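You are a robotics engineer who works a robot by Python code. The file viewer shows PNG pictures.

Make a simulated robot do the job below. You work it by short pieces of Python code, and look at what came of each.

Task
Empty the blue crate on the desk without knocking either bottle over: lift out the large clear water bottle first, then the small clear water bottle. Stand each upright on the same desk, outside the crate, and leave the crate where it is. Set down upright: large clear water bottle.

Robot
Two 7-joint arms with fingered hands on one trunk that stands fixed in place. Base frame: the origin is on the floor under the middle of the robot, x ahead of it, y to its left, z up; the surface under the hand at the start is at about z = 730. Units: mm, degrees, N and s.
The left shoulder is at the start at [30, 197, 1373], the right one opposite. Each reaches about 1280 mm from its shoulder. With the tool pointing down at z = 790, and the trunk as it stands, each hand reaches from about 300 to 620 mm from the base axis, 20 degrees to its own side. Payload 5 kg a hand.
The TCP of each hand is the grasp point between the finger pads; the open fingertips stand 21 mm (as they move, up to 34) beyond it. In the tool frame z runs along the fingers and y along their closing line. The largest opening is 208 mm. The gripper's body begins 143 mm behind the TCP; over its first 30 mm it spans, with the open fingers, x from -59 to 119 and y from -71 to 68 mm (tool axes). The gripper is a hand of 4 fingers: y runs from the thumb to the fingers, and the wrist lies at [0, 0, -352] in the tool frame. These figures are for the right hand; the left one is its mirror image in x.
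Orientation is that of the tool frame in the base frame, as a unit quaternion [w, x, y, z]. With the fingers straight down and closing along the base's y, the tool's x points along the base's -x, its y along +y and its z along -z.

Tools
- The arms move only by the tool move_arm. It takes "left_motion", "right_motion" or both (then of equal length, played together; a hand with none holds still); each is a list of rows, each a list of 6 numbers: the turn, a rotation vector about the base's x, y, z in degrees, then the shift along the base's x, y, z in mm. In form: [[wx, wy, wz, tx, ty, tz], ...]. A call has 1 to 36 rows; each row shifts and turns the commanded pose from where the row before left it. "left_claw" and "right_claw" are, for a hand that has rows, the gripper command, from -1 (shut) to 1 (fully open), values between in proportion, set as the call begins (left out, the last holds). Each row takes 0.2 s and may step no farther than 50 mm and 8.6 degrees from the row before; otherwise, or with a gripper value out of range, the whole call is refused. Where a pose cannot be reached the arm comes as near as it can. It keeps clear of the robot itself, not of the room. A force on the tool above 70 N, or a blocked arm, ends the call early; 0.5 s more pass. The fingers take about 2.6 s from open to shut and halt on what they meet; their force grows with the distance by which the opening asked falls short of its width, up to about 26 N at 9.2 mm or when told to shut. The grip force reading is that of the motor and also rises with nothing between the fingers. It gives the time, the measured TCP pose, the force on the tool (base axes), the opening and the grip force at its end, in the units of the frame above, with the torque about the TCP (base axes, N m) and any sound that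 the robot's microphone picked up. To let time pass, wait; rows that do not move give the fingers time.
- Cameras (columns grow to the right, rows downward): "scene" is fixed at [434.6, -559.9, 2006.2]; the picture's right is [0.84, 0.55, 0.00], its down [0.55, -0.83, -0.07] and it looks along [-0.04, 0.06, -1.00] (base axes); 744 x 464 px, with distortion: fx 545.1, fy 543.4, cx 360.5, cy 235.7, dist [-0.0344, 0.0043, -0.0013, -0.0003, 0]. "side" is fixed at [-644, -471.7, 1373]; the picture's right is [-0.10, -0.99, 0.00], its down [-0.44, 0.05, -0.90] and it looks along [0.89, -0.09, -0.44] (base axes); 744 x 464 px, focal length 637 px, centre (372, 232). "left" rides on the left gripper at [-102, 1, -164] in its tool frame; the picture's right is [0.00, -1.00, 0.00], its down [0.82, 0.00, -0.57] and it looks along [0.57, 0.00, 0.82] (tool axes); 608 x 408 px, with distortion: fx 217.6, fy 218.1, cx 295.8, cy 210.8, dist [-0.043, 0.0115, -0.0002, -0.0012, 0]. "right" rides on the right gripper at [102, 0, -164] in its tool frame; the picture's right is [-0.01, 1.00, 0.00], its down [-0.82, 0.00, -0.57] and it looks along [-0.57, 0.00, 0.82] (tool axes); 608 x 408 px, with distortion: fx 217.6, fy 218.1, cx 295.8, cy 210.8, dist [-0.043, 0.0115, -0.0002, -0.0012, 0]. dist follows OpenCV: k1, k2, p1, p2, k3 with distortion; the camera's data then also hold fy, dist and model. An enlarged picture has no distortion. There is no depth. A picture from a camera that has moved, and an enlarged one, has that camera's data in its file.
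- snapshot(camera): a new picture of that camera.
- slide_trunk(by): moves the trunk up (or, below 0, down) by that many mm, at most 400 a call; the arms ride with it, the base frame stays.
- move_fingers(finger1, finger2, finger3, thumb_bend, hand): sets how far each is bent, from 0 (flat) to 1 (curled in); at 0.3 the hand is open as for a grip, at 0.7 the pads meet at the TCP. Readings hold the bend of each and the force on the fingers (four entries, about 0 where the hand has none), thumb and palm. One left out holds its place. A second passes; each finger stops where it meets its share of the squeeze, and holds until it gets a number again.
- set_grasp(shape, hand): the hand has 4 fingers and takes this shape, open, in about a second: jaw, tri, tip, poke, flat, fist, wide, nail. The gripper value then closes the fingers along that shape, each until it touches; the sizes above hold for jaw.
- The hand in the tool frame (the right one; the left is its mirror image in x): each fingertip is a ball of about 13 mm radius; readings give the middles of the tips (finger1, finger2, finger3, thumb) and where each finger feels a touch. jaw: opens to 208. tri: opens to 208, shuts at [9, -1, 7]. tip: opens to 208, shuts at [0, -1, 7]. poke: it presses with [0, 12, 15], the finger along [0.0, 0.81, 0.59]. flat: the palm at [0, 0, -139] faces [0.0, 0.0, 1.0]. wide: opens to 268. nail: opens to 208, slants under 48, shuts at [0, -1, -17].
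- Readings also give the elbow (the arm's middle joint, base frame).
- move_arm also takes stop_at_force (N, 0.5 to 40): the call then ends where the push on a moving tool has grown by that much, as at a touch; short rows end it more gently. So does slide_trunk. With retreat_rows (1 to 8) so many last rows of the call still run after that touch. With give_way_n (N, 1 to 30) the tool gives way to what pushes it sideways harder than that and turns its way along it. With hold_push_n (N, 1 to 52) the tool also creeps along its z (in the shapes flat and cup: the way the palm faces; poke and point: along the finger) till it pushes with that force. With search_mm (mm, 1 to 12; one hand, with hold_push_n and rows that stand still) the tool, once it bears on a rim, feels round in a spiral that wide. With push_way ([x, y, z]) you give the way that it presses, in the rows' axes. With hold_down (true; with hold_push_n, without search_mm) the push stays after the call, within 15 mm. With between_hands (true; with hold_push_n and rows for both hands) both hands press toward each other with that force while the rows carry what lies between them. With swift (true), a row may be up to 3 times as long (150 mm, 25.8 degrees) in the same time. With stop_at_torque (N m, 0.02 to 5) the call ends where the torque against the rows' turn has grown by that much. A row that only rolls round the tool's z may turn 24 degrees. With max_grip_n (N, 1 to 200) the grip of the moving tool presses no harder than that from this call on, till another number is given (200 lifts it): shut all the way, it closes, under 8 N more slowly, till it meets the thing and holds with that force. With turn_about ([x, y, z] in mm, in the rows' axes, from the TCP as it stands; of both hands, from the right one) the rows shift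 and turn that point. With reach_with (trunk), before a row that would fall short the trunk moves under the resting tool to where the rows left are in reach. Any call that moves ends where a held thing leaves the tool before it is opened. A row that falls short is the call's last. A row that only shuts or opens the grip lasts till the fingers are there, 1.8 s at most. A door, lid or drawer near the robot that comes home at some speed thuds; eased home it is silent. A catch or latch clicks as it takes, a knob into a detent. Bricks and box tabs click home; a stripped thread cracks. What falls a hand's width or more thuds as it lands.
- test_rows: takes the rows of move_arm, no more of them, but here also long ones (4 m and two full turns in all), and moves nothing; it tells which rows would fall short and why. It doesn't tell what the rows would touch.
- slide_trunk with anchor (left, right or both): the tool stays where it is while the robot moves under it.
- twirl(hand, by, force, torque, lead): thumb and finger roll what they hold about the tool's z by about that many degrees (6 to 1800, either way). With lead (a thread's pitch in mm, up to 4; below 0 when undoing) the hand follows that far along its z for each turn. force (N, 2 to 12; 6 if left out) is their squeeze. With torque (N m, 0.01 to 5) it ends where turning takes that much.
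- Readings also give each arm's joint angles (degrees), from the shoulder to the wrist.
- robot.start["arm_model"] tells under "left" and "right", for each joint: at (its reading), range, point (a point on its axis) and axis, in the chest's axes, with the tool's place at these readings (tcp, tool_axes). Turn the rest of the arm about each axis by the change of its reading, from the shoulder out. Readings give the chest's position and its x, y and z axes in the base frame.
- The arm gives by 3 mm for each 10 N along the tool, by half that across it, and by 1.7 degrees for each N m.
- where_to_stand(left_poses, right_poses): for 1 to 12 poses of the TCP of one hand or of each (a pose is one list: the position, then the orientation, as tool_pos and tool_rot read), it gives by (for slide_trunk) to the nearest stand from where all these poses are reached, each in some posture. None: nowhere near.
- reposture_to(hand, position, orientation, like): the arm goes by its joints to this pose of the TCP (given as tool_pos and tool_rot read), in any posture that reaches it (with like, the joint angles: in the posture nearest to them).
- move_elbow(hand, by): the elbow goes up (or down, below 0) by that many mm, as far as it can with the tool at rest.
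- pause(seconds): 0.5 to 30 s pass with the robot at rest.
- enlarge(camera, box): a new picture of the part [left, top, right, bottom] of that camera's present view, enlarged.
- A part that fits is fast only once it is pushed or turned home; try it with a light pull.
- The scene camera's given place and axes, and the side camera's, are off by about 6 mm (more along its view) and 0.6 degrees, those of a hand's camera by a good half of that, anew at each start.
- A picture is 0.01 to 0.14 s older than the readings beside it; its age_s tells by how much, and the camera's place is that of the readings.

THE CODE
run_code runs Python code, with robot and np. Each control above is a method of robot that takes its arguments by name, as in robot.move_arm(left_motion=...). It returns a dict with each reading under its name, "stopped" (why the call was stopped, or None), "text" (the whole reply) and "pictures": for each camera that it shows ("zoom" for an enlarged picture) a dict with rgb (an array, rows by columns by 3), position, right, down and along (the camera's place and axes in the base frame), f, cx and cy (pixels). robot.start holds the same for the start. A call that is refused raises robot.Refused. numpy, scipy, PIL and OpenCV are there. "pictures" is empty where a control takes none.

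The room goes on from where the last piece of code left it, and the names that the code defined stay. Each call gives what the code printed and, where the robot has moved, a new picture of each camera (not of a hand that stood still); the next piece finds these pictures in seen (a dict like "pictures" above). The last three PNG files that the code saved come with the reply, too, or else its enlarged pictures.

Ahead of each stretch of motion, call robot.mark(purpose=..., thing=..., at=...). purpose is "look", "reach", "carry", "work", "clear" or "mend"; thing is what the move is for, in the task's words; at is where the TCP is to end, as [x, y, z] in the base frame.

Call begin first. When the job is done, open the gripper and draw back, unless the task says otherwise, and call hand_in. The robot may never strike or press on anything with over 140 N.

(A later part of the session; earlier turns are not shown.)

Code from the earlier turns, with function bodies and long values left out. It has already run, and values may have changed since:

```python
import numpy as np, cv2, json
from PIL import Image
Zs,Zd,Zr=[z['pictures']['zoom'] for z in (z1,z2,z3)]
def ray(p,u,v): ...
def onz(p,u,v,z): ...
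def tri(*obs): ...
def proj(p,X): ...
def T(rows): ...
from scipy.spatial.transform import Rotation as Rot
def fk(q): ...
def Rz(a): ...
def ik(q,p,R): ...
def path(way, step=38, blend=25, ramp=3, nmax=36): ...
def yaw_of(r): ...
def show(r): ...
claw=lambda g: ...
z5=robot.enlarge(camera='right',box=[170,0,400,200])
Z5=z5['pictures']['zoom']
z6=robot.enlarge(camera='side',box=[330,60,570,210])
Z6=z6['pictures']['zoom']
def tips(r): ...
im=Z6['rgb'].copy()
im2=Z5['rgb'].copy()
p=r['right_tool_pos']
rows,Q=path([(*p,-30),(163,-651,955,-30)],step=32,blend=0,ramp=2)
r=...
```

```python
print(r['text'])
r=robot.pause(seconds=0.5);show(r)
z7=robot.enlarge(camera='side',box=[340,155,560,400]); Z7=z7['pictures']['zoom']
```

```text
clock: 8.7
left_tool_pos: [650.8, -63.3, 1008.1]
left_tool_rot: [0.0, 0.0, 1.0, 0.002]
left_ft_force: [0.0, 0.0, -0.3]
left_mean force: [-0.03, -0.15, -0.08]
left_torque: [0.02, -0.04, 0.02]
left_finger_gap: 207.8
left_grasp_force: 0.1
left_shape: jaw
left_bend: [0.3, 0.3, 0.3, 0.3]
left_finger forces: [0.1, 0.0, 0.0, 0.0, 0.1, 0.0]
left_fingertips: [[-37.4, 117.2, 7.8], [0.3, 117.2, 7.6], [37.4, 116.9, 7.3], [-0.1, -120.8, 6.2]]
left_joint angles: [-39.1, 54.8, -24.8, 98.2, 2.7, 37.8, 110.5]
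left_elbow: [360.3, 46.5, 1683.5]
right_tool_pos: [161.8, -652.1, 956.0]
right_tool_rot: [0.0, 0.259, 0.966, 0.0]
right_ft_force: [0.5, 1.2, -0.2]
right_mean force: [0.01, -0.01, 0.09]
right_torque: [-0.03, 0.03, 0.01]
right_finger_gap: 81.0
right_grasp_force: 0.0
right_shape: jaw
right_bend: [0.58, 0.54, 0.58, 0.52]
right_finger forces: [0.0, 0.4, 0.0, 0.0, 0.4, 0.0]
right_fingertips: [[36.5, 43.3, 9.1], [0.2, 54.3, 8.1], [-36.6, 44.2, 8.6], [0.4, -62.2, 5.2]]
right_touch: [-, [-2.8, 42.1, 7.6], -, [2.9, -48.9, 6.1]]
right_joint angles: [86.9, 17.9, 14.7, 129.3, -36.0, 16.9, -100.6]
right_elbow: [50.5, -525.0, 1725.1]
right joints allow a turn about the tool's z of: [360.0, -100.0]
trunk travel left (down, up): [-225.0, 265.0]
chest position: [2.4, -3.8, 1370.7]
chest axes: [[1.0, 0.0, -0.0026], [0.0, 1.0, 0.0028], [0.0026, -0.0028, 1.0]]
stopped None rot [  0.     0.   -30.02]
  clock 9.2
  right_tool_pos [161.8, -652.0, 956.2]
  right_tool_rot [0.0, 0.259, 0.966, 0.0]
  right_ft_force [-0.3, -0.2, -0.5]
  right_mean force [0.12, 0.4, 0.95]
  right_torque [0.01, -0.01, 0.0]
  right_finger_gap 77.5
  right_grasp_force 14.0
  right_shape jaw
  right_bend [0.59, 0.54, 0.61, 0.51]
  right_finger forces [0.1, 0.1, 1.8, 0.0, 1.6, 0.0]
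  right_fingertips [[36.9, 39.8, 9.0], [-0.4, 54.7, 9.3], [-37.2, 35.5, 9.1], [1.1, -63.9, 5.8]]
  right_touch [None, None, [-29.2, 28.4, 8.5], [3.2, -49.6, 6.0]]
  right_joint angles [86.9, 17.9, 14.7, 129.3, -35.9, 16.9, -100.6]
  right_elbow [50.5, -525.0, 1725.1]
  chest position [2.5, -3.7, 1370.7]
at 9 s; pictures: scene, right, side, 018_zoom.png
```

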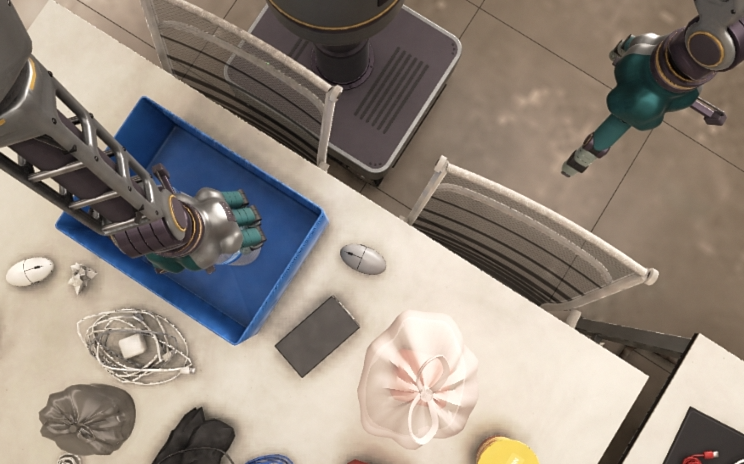

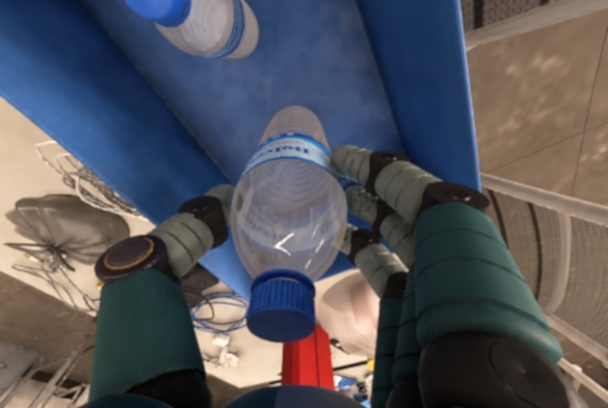

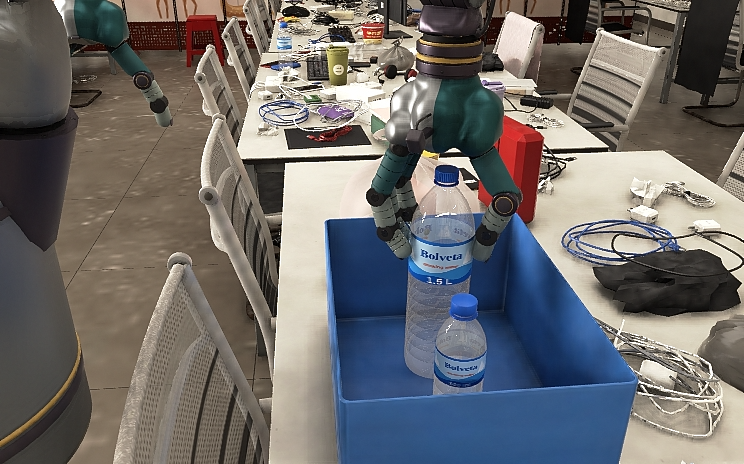

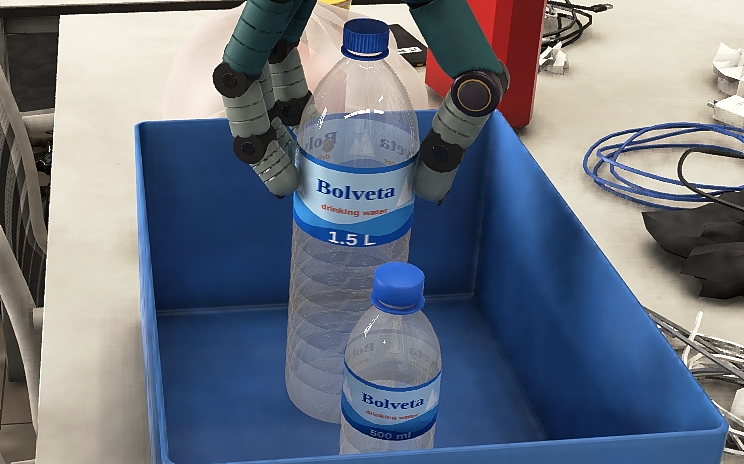

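```python
robot.mark(purpose='carry',thing='large clear water bottle',at=[-290,-780,951])
r=robot.move_arm(right_motion=[[0]*6]*3+[[0,0,0,0,0,d] for d in (3,7,12,14,9)]+[[0]*6]*2);show(r)
z7=robot.enlarge(camera='side',box=[320,100,580,400]); Z7=z7['pictures']['zoom']
```

```text
stopped None rot [  0.     0.   -30.02]
  clock 11.4
  right_tool_pos [162.4, -651.5, 1001.6]
  right_tool_rot [0.0, 0.259, 0.966, 0.0]
  right_ft_force [-0.6, -0.9, -1.0]
  right_mean force [-0.05, 0.06, 0.07]
  right_torque [0.03, -0.02, 0.03]
  right_finger_gap 71.0
  right_grasp_force 25.9
  right_shape jaw
  right_bend [0.61, 0.56, 0.61, 0.53]
  right_finger forces [6.9, 5.3, 7.2, 0.1, 21.6, 0.1]
  right_fingertips [[36.8, 35.1, 7.6], [-0.2, 49.1, 8.8], [-36.3, 35.1, 7.9], [0.9, -57.9, 4.6]]
  right_touch [[28.8, 28.5, 8.1], [-2.0, 39.0, 8.1], [-29.1, 28.2, 7.9], [1.8, -46.0, 5.2]]
  right_joint angles [91.8, 12.5, 20.3, 129.7, -28.3, 21.5, -107.9]
  right_elbow [40.5, -490.1, 1751.3]
  right joints allow a turn about the tool's z of [360.0, -90.0]
  chest position [2.5, -3.9, 1370.6]
at 11 s; pictures: scene, right, side, 021_zoom.png
```

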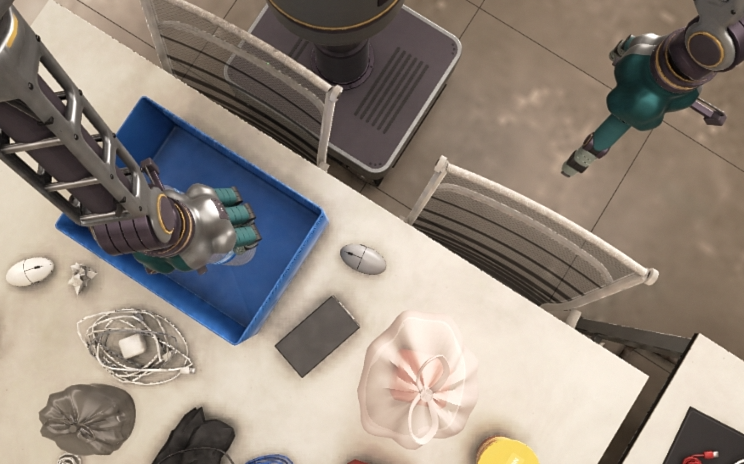

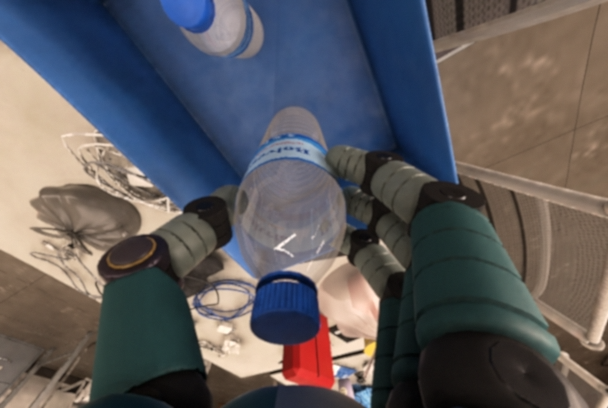

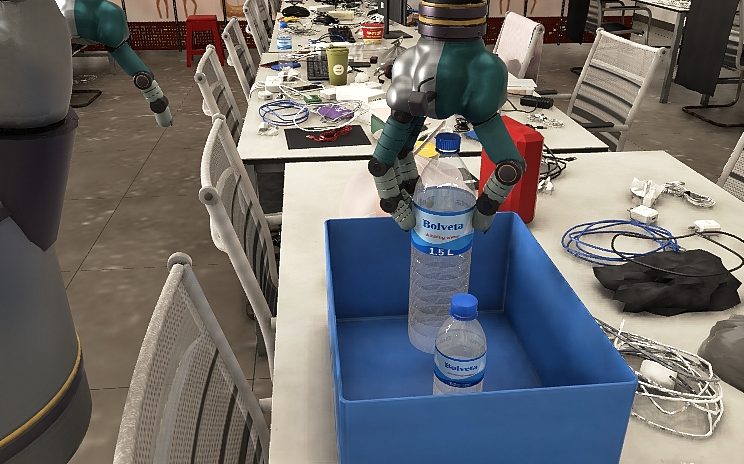

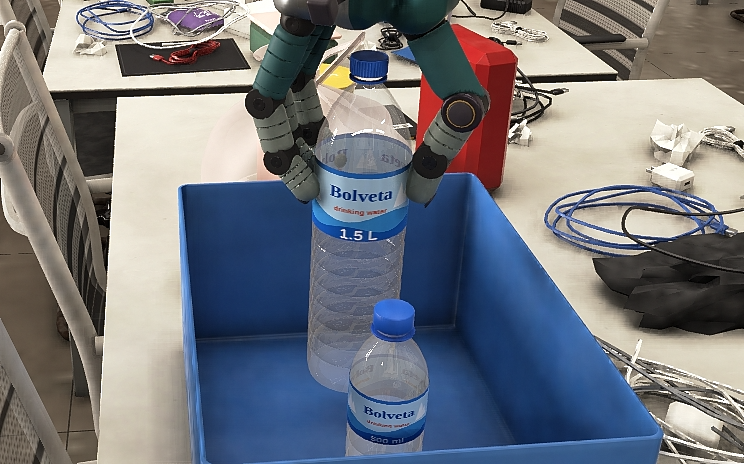

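```python
p=r['right_tool_pos']
rows,Q=path([(*p,-30),(162,-651,1175,-30),(115,-665,1222,-36),(-235,-764,1222,-83),(-290,-780,1165,-90),(-290,-780,972,-90)],step=40,blend=22,ramp=3)
print(Q.round())
t=robot.test_rows(right_motion=rows);print(t['text'])
if 'every row is in reach' in t['text']:
    r=robot.move_arm(right_motion=rows);show(r)
```

```text
[[ 162. -652. 1002.  -30.]
 [ 162. -651. 1012.  -30.]
 [ 162. -651. 1032.  -30.]
 [ 162. -651. 1062.  -30.]
 [ 162. -651. 1101.  -30.]
 [ 162. -651. 1141.  -30.]
 [ 153. -654. 1178.  -31.]
 [ 129. -661. 1206.  -34.]
 [  97. -670. 1220.  -38.]
 [  59. -681. 1222.  -44.]
 [  20. -692. 1222.  -49.]
 [ -18. -703. 1222.  -54.]
 [ -56. -713. 1222.  -59.]
 [ -95. -724. 1222.  -64.]
 [-133. -735. 1222.  -69.]
 [-172. -746. 1222.  -75.]
 [-210. -757. 1221.  -80.]
 [-244. -767. 1210.  -84.]
 [-271. -774. 1183.  -88.]
 [-287. -779. 1151.  -90.]
 [-290. -780. 1112.  -90.]
 [-290. -780. 1072.  -90.]
 [-290. -780. 1032.  -90.]
 [-290. -780. 1002.  -90.]
 [-290. -780.  982.  -90.]
 [-290. -780.  972.  -90.]]
every row is in reach
right fingertips at the last pose, as now bent (base frame): [[-254.0, -742.0, 963.0], [-240.0, -779.0, 963.0], [-254.0, -816.0, 963.0], [-347.0, -779.0, 966.0]]
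stopped None rot [ -0.     0.25 -90.16]
  clock 16.8
  right_tool_pos [-289.1, -781.6, 972.6]
  right_tool_rot [-0.002, 0.708, 0.706, 0.0]
  right_ft_force [0.1, -0.1, -0.5]
  right_torque [-0.01, 0.01, -0.02]
  right_finger_gap 70.8
  right_grasp_force 26.1
  right_shape jaw
  right_bend [0.61, 0.56, 0.62, 0.53]
  right_finger forces [7.2, 5.4, 8.2, 0.0, 21.2, 0.0]
  right_fingertips [[36.8, 35.1, 7.6], [-0.2, 49.1, 8.8], [-36.3, 35.1, 7.9], [0.9, -57.9, 4.6]]
  right_touch [[30.3, 28.4, 7.7], [-2.1, 38.7, 7.5], [-29.3, 27.5, 7.6], [2.1, -46.3, 4.8]]
  right_joint angles [113.8, 29.5, -7.9, 98.7, 23.3, 36.6, -136.9]
  right_elbow [-87.1, -563.5, 1657.1]
  right joints allow a turn about the tool's z of [340.0, -50.0]
  chest position [2.6, -4.2, 1370.7]
at 17 s; pictures: scene, right, side
```

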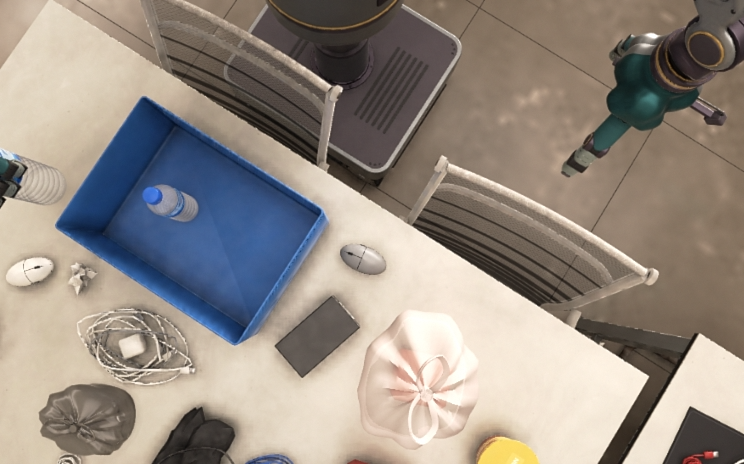

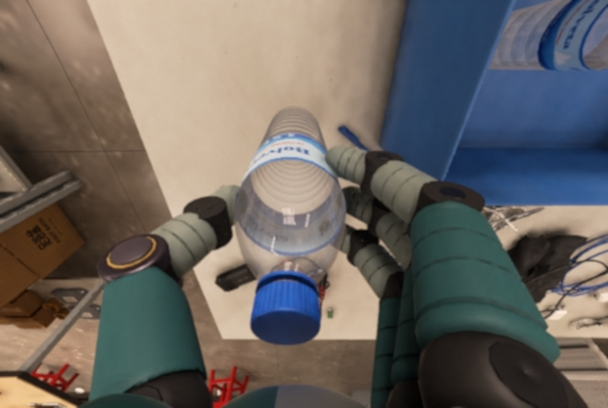

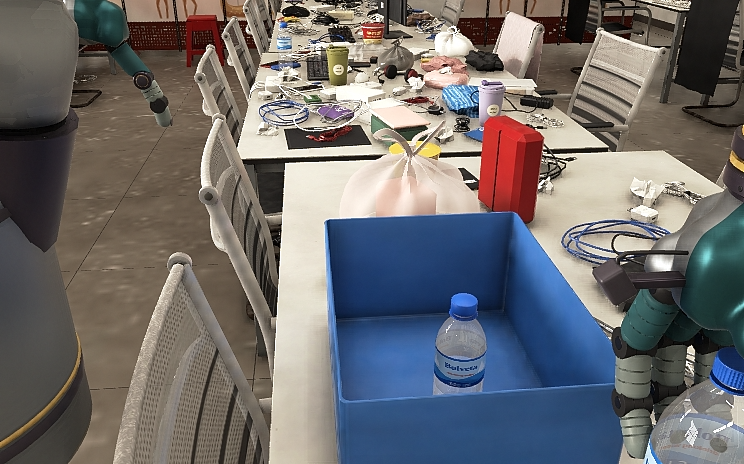

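```python
H2=seen['right']
print('blue thing',onz(H2,340,127,735),onz(H2,360,145,735))
print('desk edge',onz(H2,90,0,730),onz(H2,165,205,730))
z8=robot.enlarge(camera='right',box=[200,60,400,360]); Z8=z8['pictures']['zoom']
z9=robot.enlarge(camera='scene',box=[0,120,130,250]); Z9=z9['pictures']['zoom']
def circ(c,rad): 
    a=np.linspace(0,2*np.pi,60); return np.array(c)+rad*np.stack([np.cos(a),np.sin(a),0*a],1)
def over(Z,cs,name,s=2):
    im=cv2.resize(Z['rgb'],None,fx=s,fy=s,interpolation=cv2.INTER_CUBIC)
    for c,rad in cs:
        for q in proj(Z,circ(c,rad))*s+(s-1)/2:
            if np.abs(q).max()<1e4: cv2.circle(im,(int(round(q[0])),int(round(q[1]))),1,(255,0,0),-1)
    Image.fromarray(im).save(name)
c=np.array(r['right_tool_pos'])+[-4.5,0,0]
cs=[(c+[0,0,107],17),(c+[0,0,9],47),(c+[0,0,-56],47),(c+[0,0,-212],46)]
over(Z8,cs,'a.png');over(Z9,cs,'b.png')
```

```text
blue thing [-212.16066544 -776.19061838  735.        ] [-171.36370911 -808.51359543  735.        ]
desk edge [-575.77109267 -603.22356497  730.        ] [-587.2852311 -943.3958364  730.       ]
at 17 s; pictures: a.png, b.png
```

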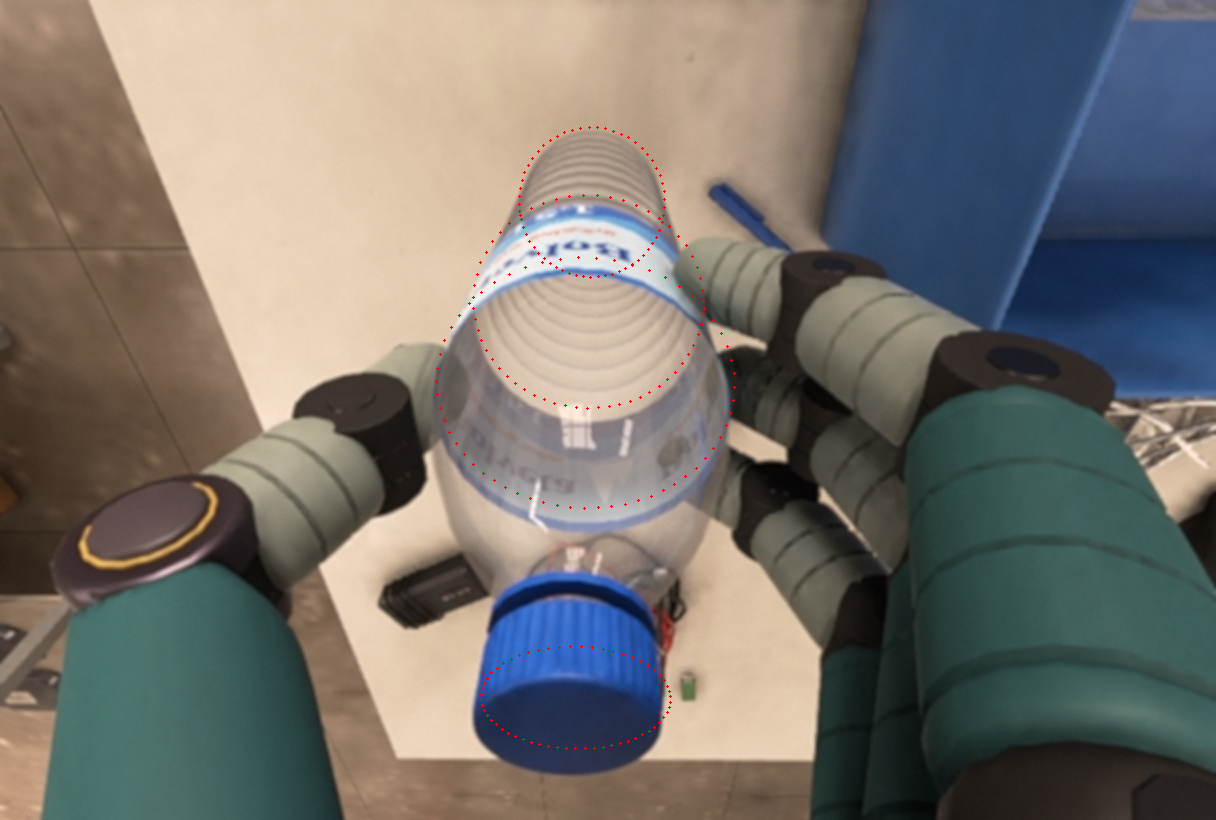

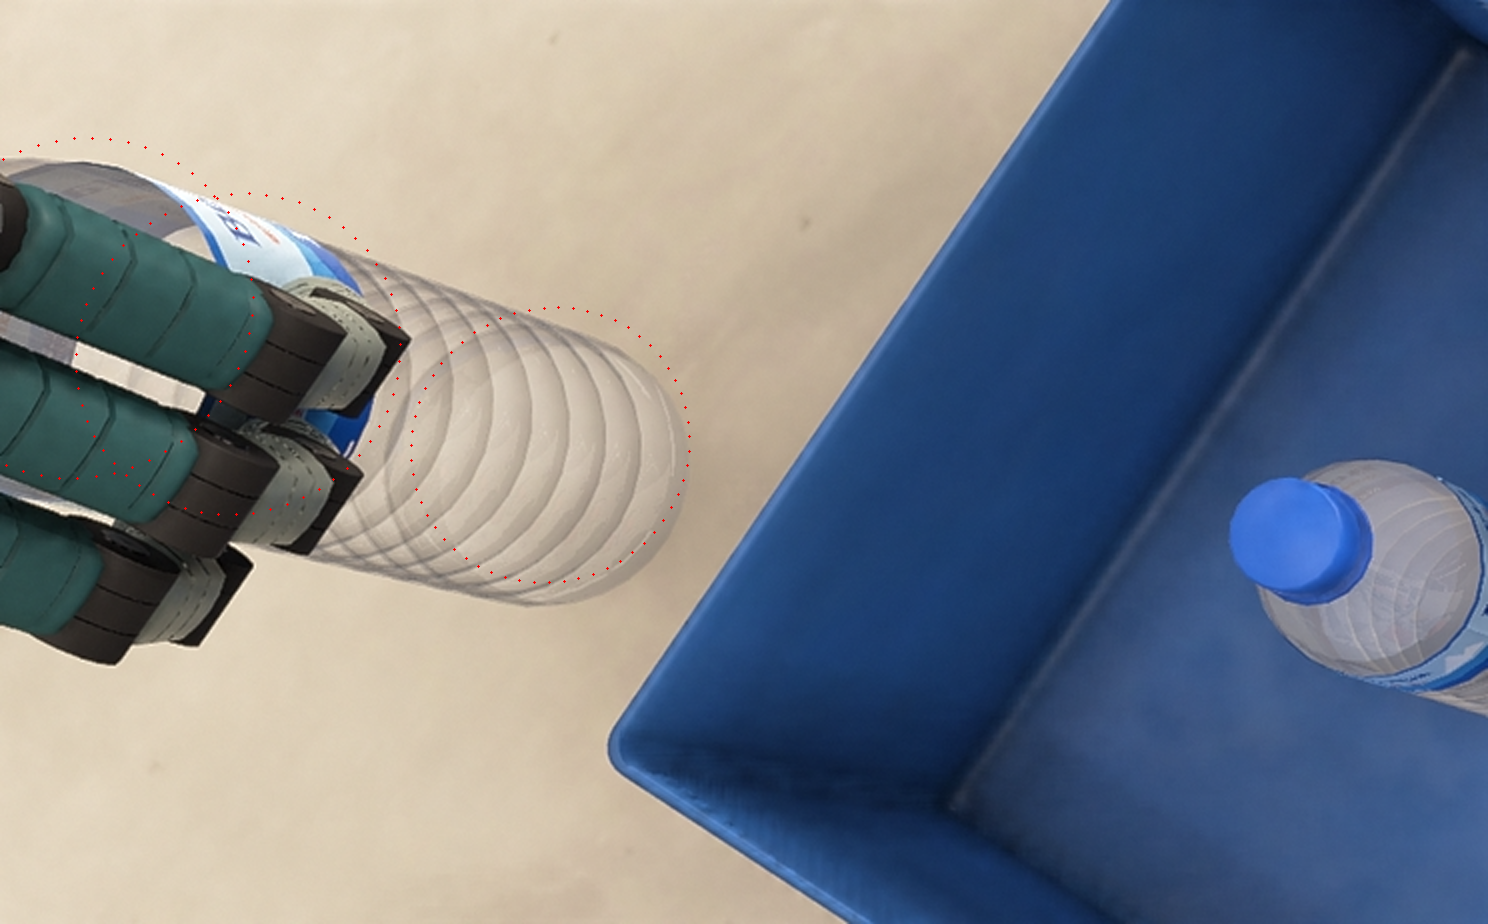

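```python
r=robot.move_arm(right_motion=[[0,0,0,0,0,-d] for d in (5,5,4,3,2,2,2,2,2,2,2)],stop_at_force=2.5);show(r);print(r['text'][:200])
```

```text
stopped stopped in row 8 (right hand): the force on the tool changed by as much as was asked; the commanded pose now lies on the row's line, as far along as the tool got rot [ -0.13   0.13 -90.16]
  clock 19.0
  right_tool_pos [-290.0, -780.6, 950.8]
  right_tool_rot [-0.001, 0.708, 0.706, -0.001]
  right_ft_force [-1.0, 0.3, -0.3]
  right_torque [0.0, 0.0, -0.01]
  right_finger_gap 70.8
  right_grasp_force 25.8
  right_shape jaw
  right_bend [0.61, 0.56, 0.62, 0.53]
  right_finger forces [7.2, 5.3, 8.2, 0.0, 21.3, 0.0]
  right_fingertips [[36.8, 35.1, 7.6], [-0.2, 49.1, 8.8], [-36.3, 35.1, 7.9], [0.9, -57.9, 4.6]]
  right_touch [[30.1, 28.7, 7.5], [-2.7, 39.2, 7.8], [-30.3, 27.0, 7.3], [2.0, -45.6, 5.6]]
  right_joint angles [114.1, 31.3, -7.2, 98.7, 23.9, 34.7, -137.4]
  right_elbow [-89.9, -571.5, 1643.7]
  right joints allow a turn about the tool's z of [340.0, -50.0]
  chest position [2.6, -4.1, 1370.7]
clock: 19.0
left_tool_pos: [650.7, -63.3, 1008.1]
left_tool_rot: [0.0, 0.0, 1.0, 0.002]
left_ft_force: [-0.3, 0.5, -0.4]
left_torque: [-0.02, -0.01, 0.01]
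left_finger_gap: 207.8
left_grasp_force: 0.1
at 19 s; pictures: scene, right, side
```

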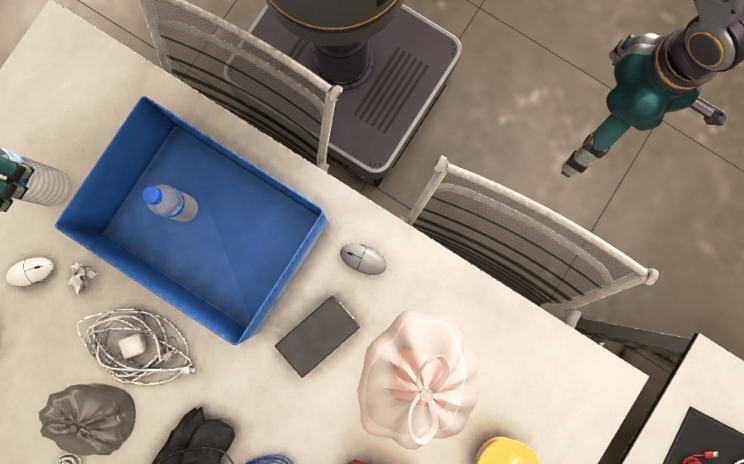

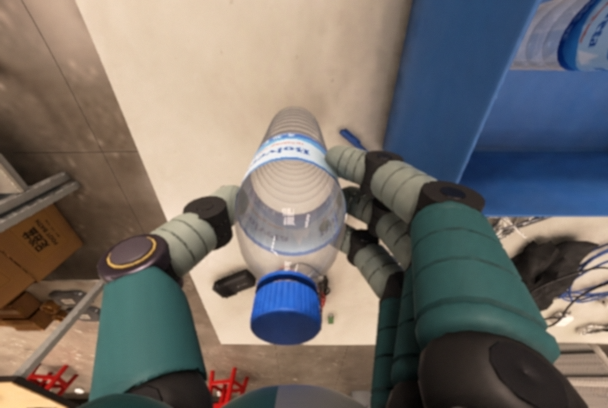

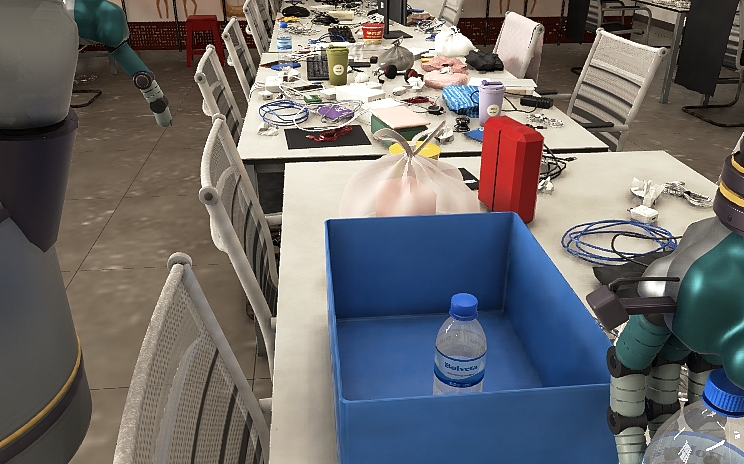

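```python
robot.mark(purpose='clear',thing='large clear water bottle',at=[-290,-780,1115])
r=robot.move_arm(right_motion=[[0]*6],right_claw=claw(138));show(r)
```

```text
stopped None rot [ -0.13   0.13 -90.16]
  clock 20.8
  right_tool_pos [-290.6, -777.7, 949.7]
  right_tool_rot [-0.001, 0.708, 0.706, -0.001]
  right_ft_force [1.0, 0.0, 0.4]
  right_mean force [-0.07, 0.01, -0.14]
  right_torque [-0.01, 0.0, 0.02]
  right_finger_gap 139.6
  right_grasp_force 0.1
  right_shape jaw
  right_bend [0.44, 0.44, 0.44, 0.43]
  right_finger forces [0.1, 0.1, 0.0, 0.0, 0.1, 0.1]
  right_fingertips [[37.3, 82.8, 9.3], [0.8, 80.2, 8.5], [-37.2, 81.1, 9.2], [0.0, -86.8, 6.6]]
  right_joint angles [114.2, 31.4, -7.1, 98.6, 24.0, 34.7, -137.5]
  right_elbow [-94.1, -571.2, 1646.0]
  right joints allow a turn about the tool's z of [340.0, -50.0]
  chest position [2.6, -4.0, 1370.7]
at 21 s; pictures: scene, right, side
```

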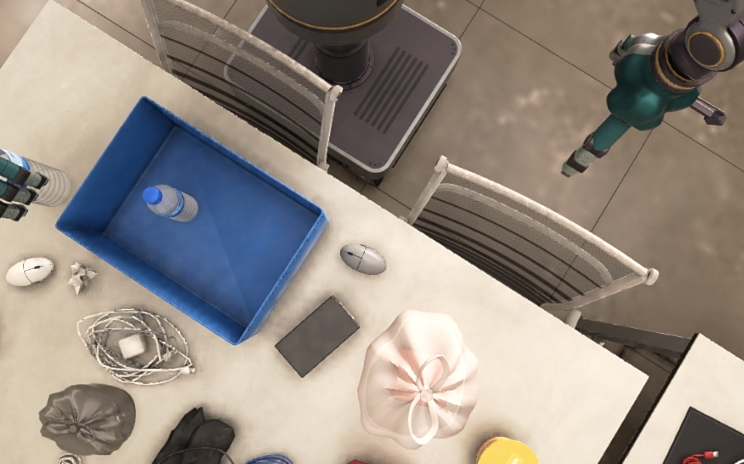

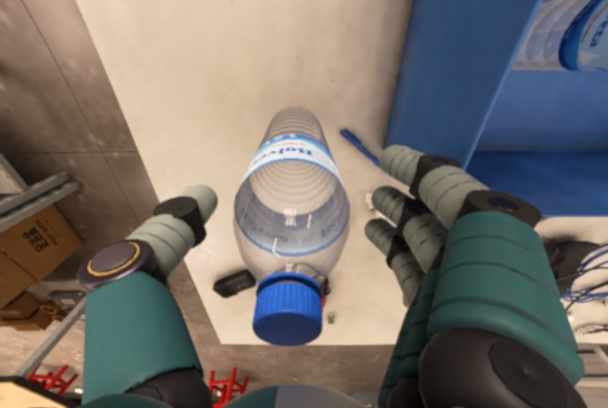

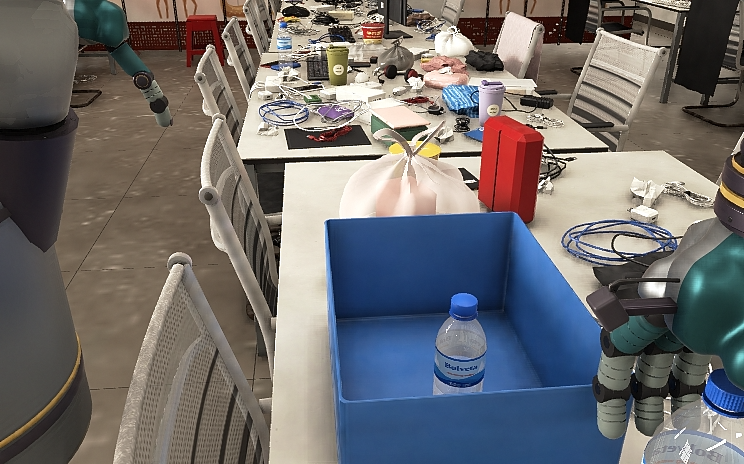

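```python
p=r['right_tool_pos']
rows1,Q1=path([(*p,-90),(p[0],p[1],1115,-90)],step=38,blend=0,ramp=2)
rows2,Q2=path([(p[0],p[1],1115,-90),(-130,-708,1115,-68),(1.5,-650,1040,-50),(1.5,-650,1005,-50)],step=40,blend=20,ramp=2)
print(Q2.round())
t=robot.test_rows(right_motion=rows1+rows2);print(t['text'])
if 'every row is in reach' in t['text']:
    r=robot.move_arm(right_motion=rows1);print(r['stopped'],r['right_tool_pos'])
    if r['stopped'] is None:
        robot.mark(purpose='reach',thing='small clear water bottle',at=[1.5,-650,865])
        r=robot.move_arm(right_motion=rows2,right_claw=claw(108));show(r)
```

```text
[[-291. -778. 1115.  -90.]
 [-279. -773. 1115.  -88.]
 [-256. -763. 1115.  -85.]
 [-222. -748. 1115.  -81.]
 [-188. -733. 1115.  -76.]
 [-154. -718. 1115.  -71.]
 [-121. -704. 1108.  -67.]
 [ -91. -691. 1093.  -63.]
 [ -61. -677. 1075.  -59.]
 [ -31. -664. 1058.  -54.]
 [  -6. -653. 1037.  -51.]
 [   1. -650. 1017.  -50.]
 [   2. -650. 1005.  -50.]]
every row is in reach
right fingertips at the last pose, as now bent (base frame): [[42.0, -571.0, 996.0], [65.0, -600.0, 996.0], [88.0, -628.0, 996.0], [-64.0, -708.0, 999.0]]
None [-289.4, -779.2, 1114.3]
stopped None rot [  0.     0.   -50.16]
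  clock 26.1
  right_tool_pos [1.8, -651.6, 1004.5]
  right_tool_rot [0.0, 0.424, 0.906, 0.0]
  right_ft_force [-0.6, 0.9, 1.3]
  right_torque [0.03, 0.04, -0.02]
  right_finger_gap 107.4
  right_grasp_force 0.0
  right_shape jaw
  right_bend [0.49, 0.49, 0.49, 0.49]
  right_finger forces [0.0, 0.1, 0.0, 0.1, 0.0, 0.0]
  right_fingertips [[36.6, 66.6, 8.2], [-0.4, 66.3, 8.8], [-37.2, 66.1, 9.1], [-0.7, -69.3, 4.9]]
  right_joint angles [93.7, 9.7, -0.4, 132.4, 5.2, 17.8, -138.6]
  right_elbow [20.3, -473.5, 1767.1]
  right joints allow a turn about the tool's z of [360.0, -60.0]
  chest position [3.3, -3.3, 1370.5]
at 26 s; pictures: scene, right, side
```

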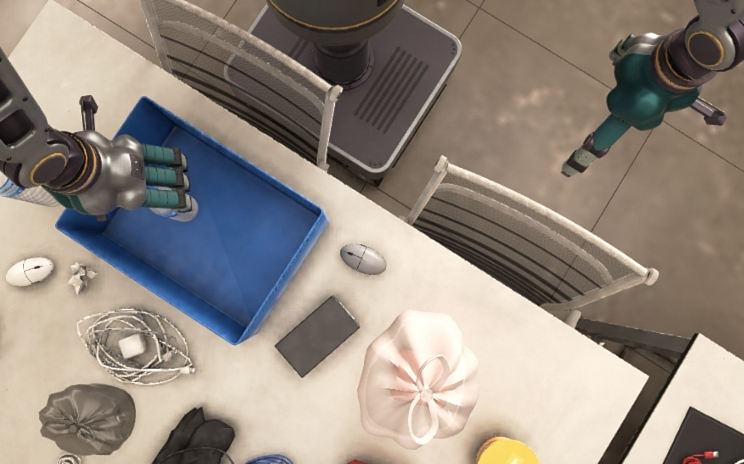

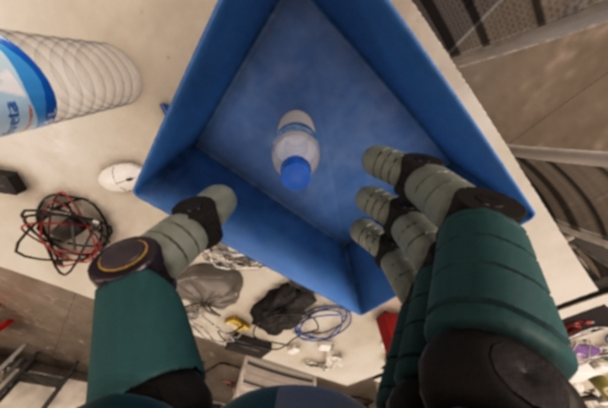

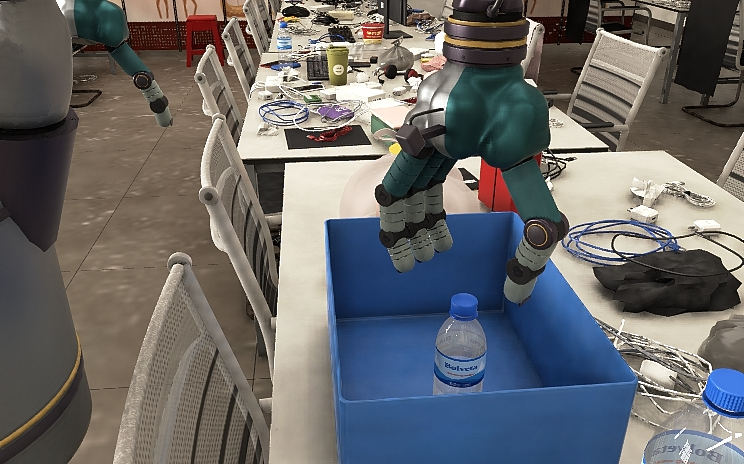

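```python
za=robot.enlarge(camera='right',box=[240,90,360,210]); Za=za['pictures']['zoom']
over(Za,[((1.5,-650,952),16),((1.5,-650,877),31),((1.5,-650,745),31)],'a.png')
rgb=Za['rgb'].astype(int)
```

```text
at 26 s; pictures: a.png
```

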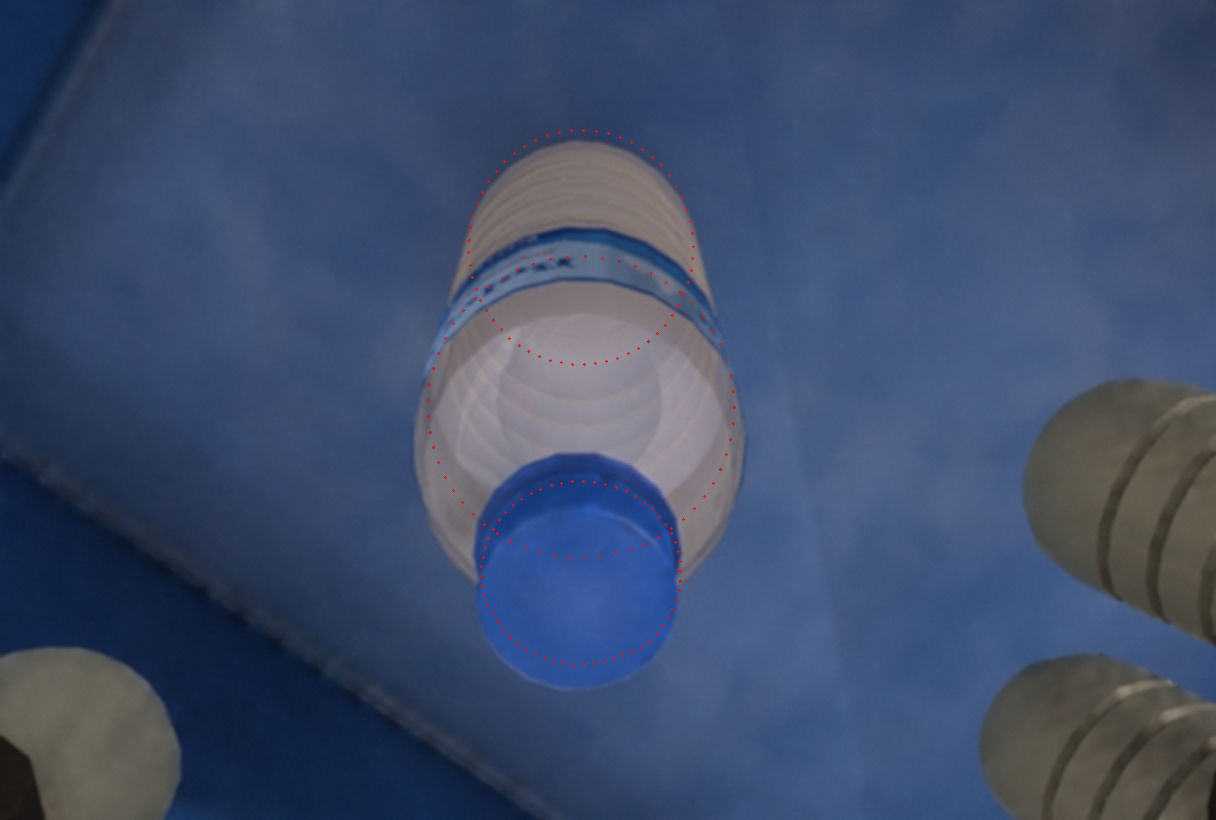

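```python
c=onz(Za,288.8,296.8,952); print(c,tri((Za,288.8,296.8),(Zd,349,229)))
p=r['right_tool_pos']
tgt=c[:2]+2*np.array([0.766,0.643])
rows,Q=path([(*p,-50),(tgt[0],tgt[1],960,-50),(tgt[0],tgt[1],865,-50)],step=30,blend=8,ramp=2)
r=robot.move_arm(right_motion=rows);show(r)
if r['stopped'] is None and np.linalg.norm(r['right_ft_force'])<3:
    r=robot.move_arm(right_motion=[[0]*6]*13,right_claw=-1,max_grip_n=12);show(r)
```

```text
[   3.21808362 -652.73622064  952.        ] (array([   3.1, -652. ,  952.4]), [0.6, 0.6])
stopped None rot [  0.     0.   -50.31]
  clock 28.0
  right_tool_pos [5.7, -651.4, 865.0]
  right_tool_rot [0.0, 0.425, 0.905, 0.0]
  right_ft_force [-0.3, 0.1, 0.3]
  right_torque [-0.02, -0.01, 0.01]
  right_finger_gap 107.4
  right_grasp_force 0.1
  right_shape jaw
  right_bend [0.49, 0.49, 0.49, 0.49]
  right_finger forces [0.1, 0.1, 0.0, 0.0, 0.1, 0.1]
  right_fingertips [[36.6, 66.6, 8.2], [-0.4, 66.3, 8.8], [-37.2, 66.1, 9.1], [-0.7, -69.3, 4.9]]
  right_joint angles [95.2, 28.1, 2.3, 128.8, 4.8, 3.0, -137.9]
  right_elbow [8.6, -580.7, 1659.2]
  right joints allow a turn about the tool's z of [360.0, -120.0]
  chest position [3.2, -3.5, 1370.5]
stopped None rot [  0.    -0.12 -50.31]
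  clock 32.5
  right_tool_pos [5.9, -651.5, 864.7]
  right_tool_rot [0.001, 0.425, 0.905, 0.0]
  right_ft_force [-0.3, -0.3, 0.2]
  right_mean force [-0.01, -0.15, 0.07]
  right_torque [0.01, -0.05, -0.01]
  right_finger_gap 43.7
  right_grasp_force 12.2
  right_shape jaw
  right_bend [0.66, 0.6, 0.71, 0.58]
  right_finger forces [4.5, 3.9, 0.2, 0.0, 9.4, 0.0]
  right_fingertips [[36.8, 24.4, 9.3], [0.5, 38.2, 8.5], [-37.1, 7.9, 5.8], [0.5, -46.5, 4.6]]
  right_touch [[29.2, 16.3, 8.0], [3.3, 27.0, 8.0], None, [3.4, -33.3, 4.9]]
  right_joint angles [95.5, 28.2, 2.5, 128.7, 4.8, 3.1, -138.0]
  right_elbow [4.3, -581.5, 1659.9]
  right joints allow a turn about the tool's z of [360.0, -120.0]
  chest position [3.2, -3.6, 1370.5]
at 33 s; pictures: scene, right, side
```

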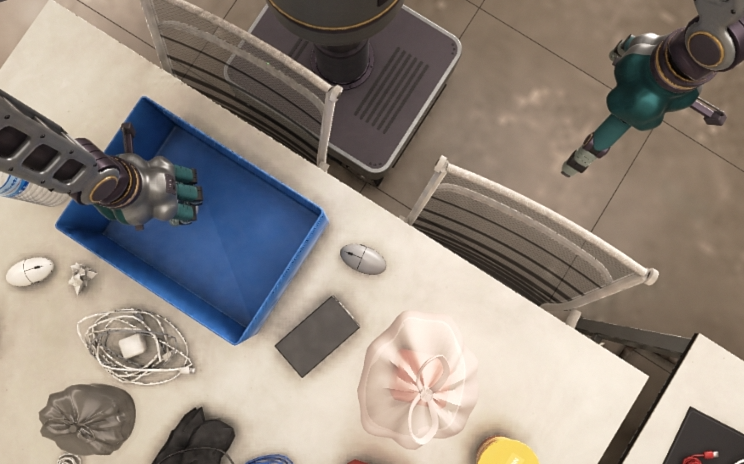

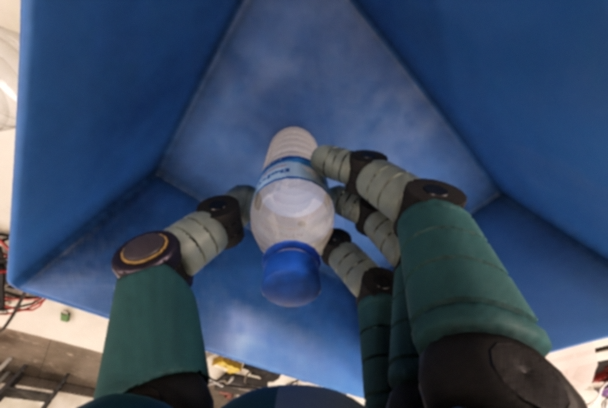

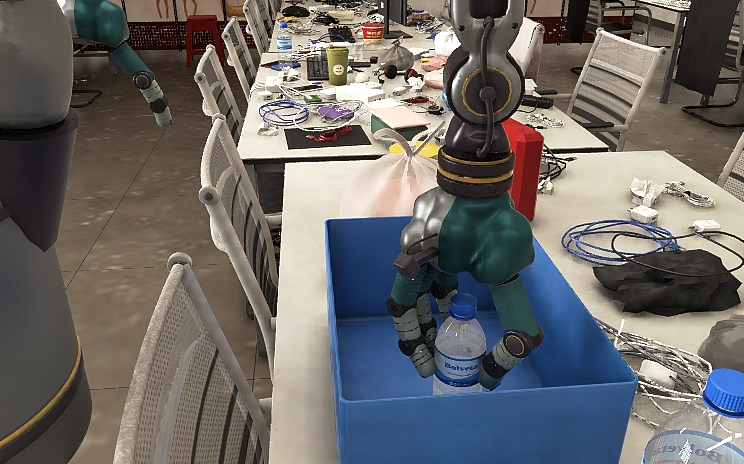

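```python
p=r['right_tool_pos']
rows,Q=path([(*p,-50),(p[0],p[1],1062,-50),(-40,-643,1106,-56),(-232,-608,1106,-84),(-278,-600,1060,-90),(-278,-600,880,-90)],step=38,blend=20,ramp=4)
print(Q.round())
t=robot.test_rows(right_motion=rows);print(t['text'])
if 'every row is in reach' in t['text']:
    robot.mark(purpose='carry',thing='small clear water bottle',at=[-278,-600,860])
    r=robot.move_arm(right_motion=rows);show(r)
```

```text
[[   6. -652.  865.  -50.]
 [   6. -652.  872.  -50.]
 [   6. -652.  887.  -50.]
 [   6. -652.  909.  -50.]
 [   6. -652.  939.  -50.]
 [   6. -652.  976.  -50.]
 [   6. -651. 1013.  -50.]
 [   4. -651. 1048.  -50.]
 [ -12. -648. 1078.  -52.]
 [ -40. -643. 1100.  -56.]
 [ -74. -637. 1106.  -61.]
 [-110. -630. 1106.  -66.]
 [-146. -624. 1106.  -72.]
 [-183. -617. 1106.  -77.]
 [-218. -611. 1104.  -82.]
 [-248. -605. 1088.  -86.]
 [-271. -601. 1062.  -89.]
 [-278. -600. 1028.  -90.]
 [-278. -600.  991.  -90.]
 [-278. -600.  954.  -90.]
 [-278. -600.  924.  -90.]
 [-278. -600.  902.  -90.]
 [-278. -600.  887.  -90.]
 [-278. -600.  880.  -90.]]
every row is in reach
right fingertips at the last pose, as now bent (base frame): [[-254.0, -563.0, 872.0], [-240.0, -600.0, 872.0], [-270.0, -637.0, 875.0], [-324.0, -600.0, 876.0]]
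stopped None rot [ -0.13   0.13 -89.84]
  clock 37.5
  right_tool_pos [-278.3, -599.3, 881.9]
  right_tool_rot [-0.001, 0.706, 0.708, -0.001]
  right_ft_force [0.4, -0.3, -5.0]
  right_torque [-0.01, -0.01, 0.03]
  right_finger_gap 42.8
  right_grasp_force 11.7
  right_shape jaw
  right_bend [0.66, 0.6, 0.71, 0.58]
  right_finger forces [5.0, 4.5, 0.5, 0.0, 9.1, 0.1]
  right_fingertips [[36.8, 24.4, 9.3], [0.5, 38.2, 8.5], [-37.1, 7.9, 5.8], [0.5, -46.5, 4.6]]
  right_touch [[29.1, 17.3, 8.8], [2.1, 27.9, 8.5], [-26.1, 4.1, 6.6], [3.4, -34.9, 5.6]]
  right_joint angles [126.0, 31.5, -0.3, 121.9, 50.3, 15.5, -173.9]
  right_elbow [-138.6, -548.6, 1655.2]
  right joints allow a turn about the tool's z of [360.0, -10.0]
  chest position [2.2, -3.3, 1371.7]
at 37 s; pictures: scene, right, side
```

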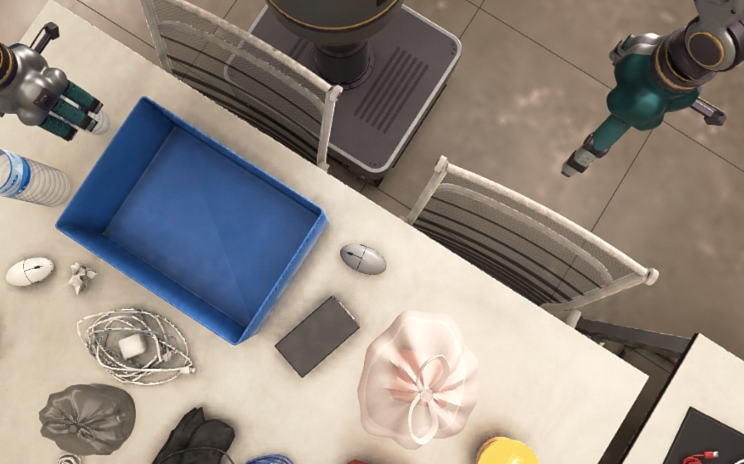

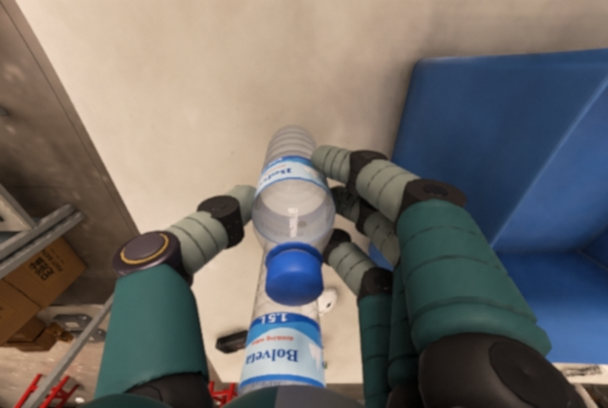

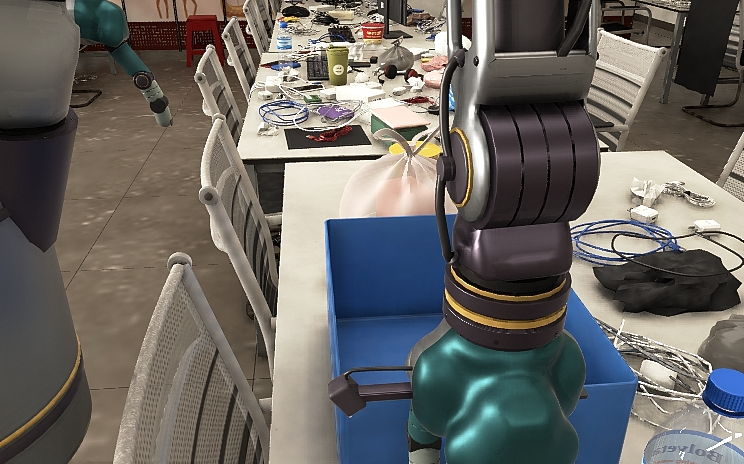

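```python
rows=[[0,0,w,0,0,-d] for w,d in ((-2,5),(-2.5,5),(-1.5,4),(0,3),(0,2),(0,2),(0,2),(0,2),(0,2),(0,2))]
t=robot.test_rows(right_motion=rows);print(t['text'])
if 'every row is in reach' in t['text']:
    r=robot.move_arm(right_motion=rows,stop_at_force=4);show(r)
```

```text
every row is in reach
right fingertips at the last pose, as now bent (base frame): [[-251.0, -566.0, 843.0], [-241.0, -604.0, 843.0], [-274.0, -637.0, 846.0], [-324.0, -595.0, 847.0]]
stopped stopped in row 8 (right hand): the force on the tool changed by as much as was asked; the commanded pose now lies on the row's line, as far along as the tool got rot [ -0.     0.26 -96.  ]
  clock 39.5
  right_tool_pos [-278.9, -599.1, 861.4]
  right_tool_rot [-0.002, 0.743, 0.669, 0.0]
  right_ft_force [0.4, -0.2, -4.3]
  right_torque [-0.04, -0.02, 0.01]
  right_finger_gap 42.3
  right_grasp_force 12.5
  right_shape jaw
  right_bend [0.66, 0.61, 0.71, 0.58]
  right_finger forces [4.7, 5.3, 0.2, 0.0, 9.3, 0.0]
  right_fingertips [[37.3, 23.1, 8.9], [0.2, 37.3, 8.0], [-37.1, 7.9, 5.8], [0.4, -46.7, 5.8]]
  right_touch [[28.6, 15.7, 9.2], [1.8, 26.7, 7.6], None, [3.2, -34.1, 5.8]]
  right_joint angles [126.3, 33.9, 0.5, 121.1, 53.2, 14.1, -170.6]
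  right_elbow [-146.7, -555.1, 1638.7]
  right joints allow a turn about the tool's z of [360.0, -10.0]
  chest position [2.2, -3.2, 1371.7]
at 39 s; pictures: scene, right, side
```

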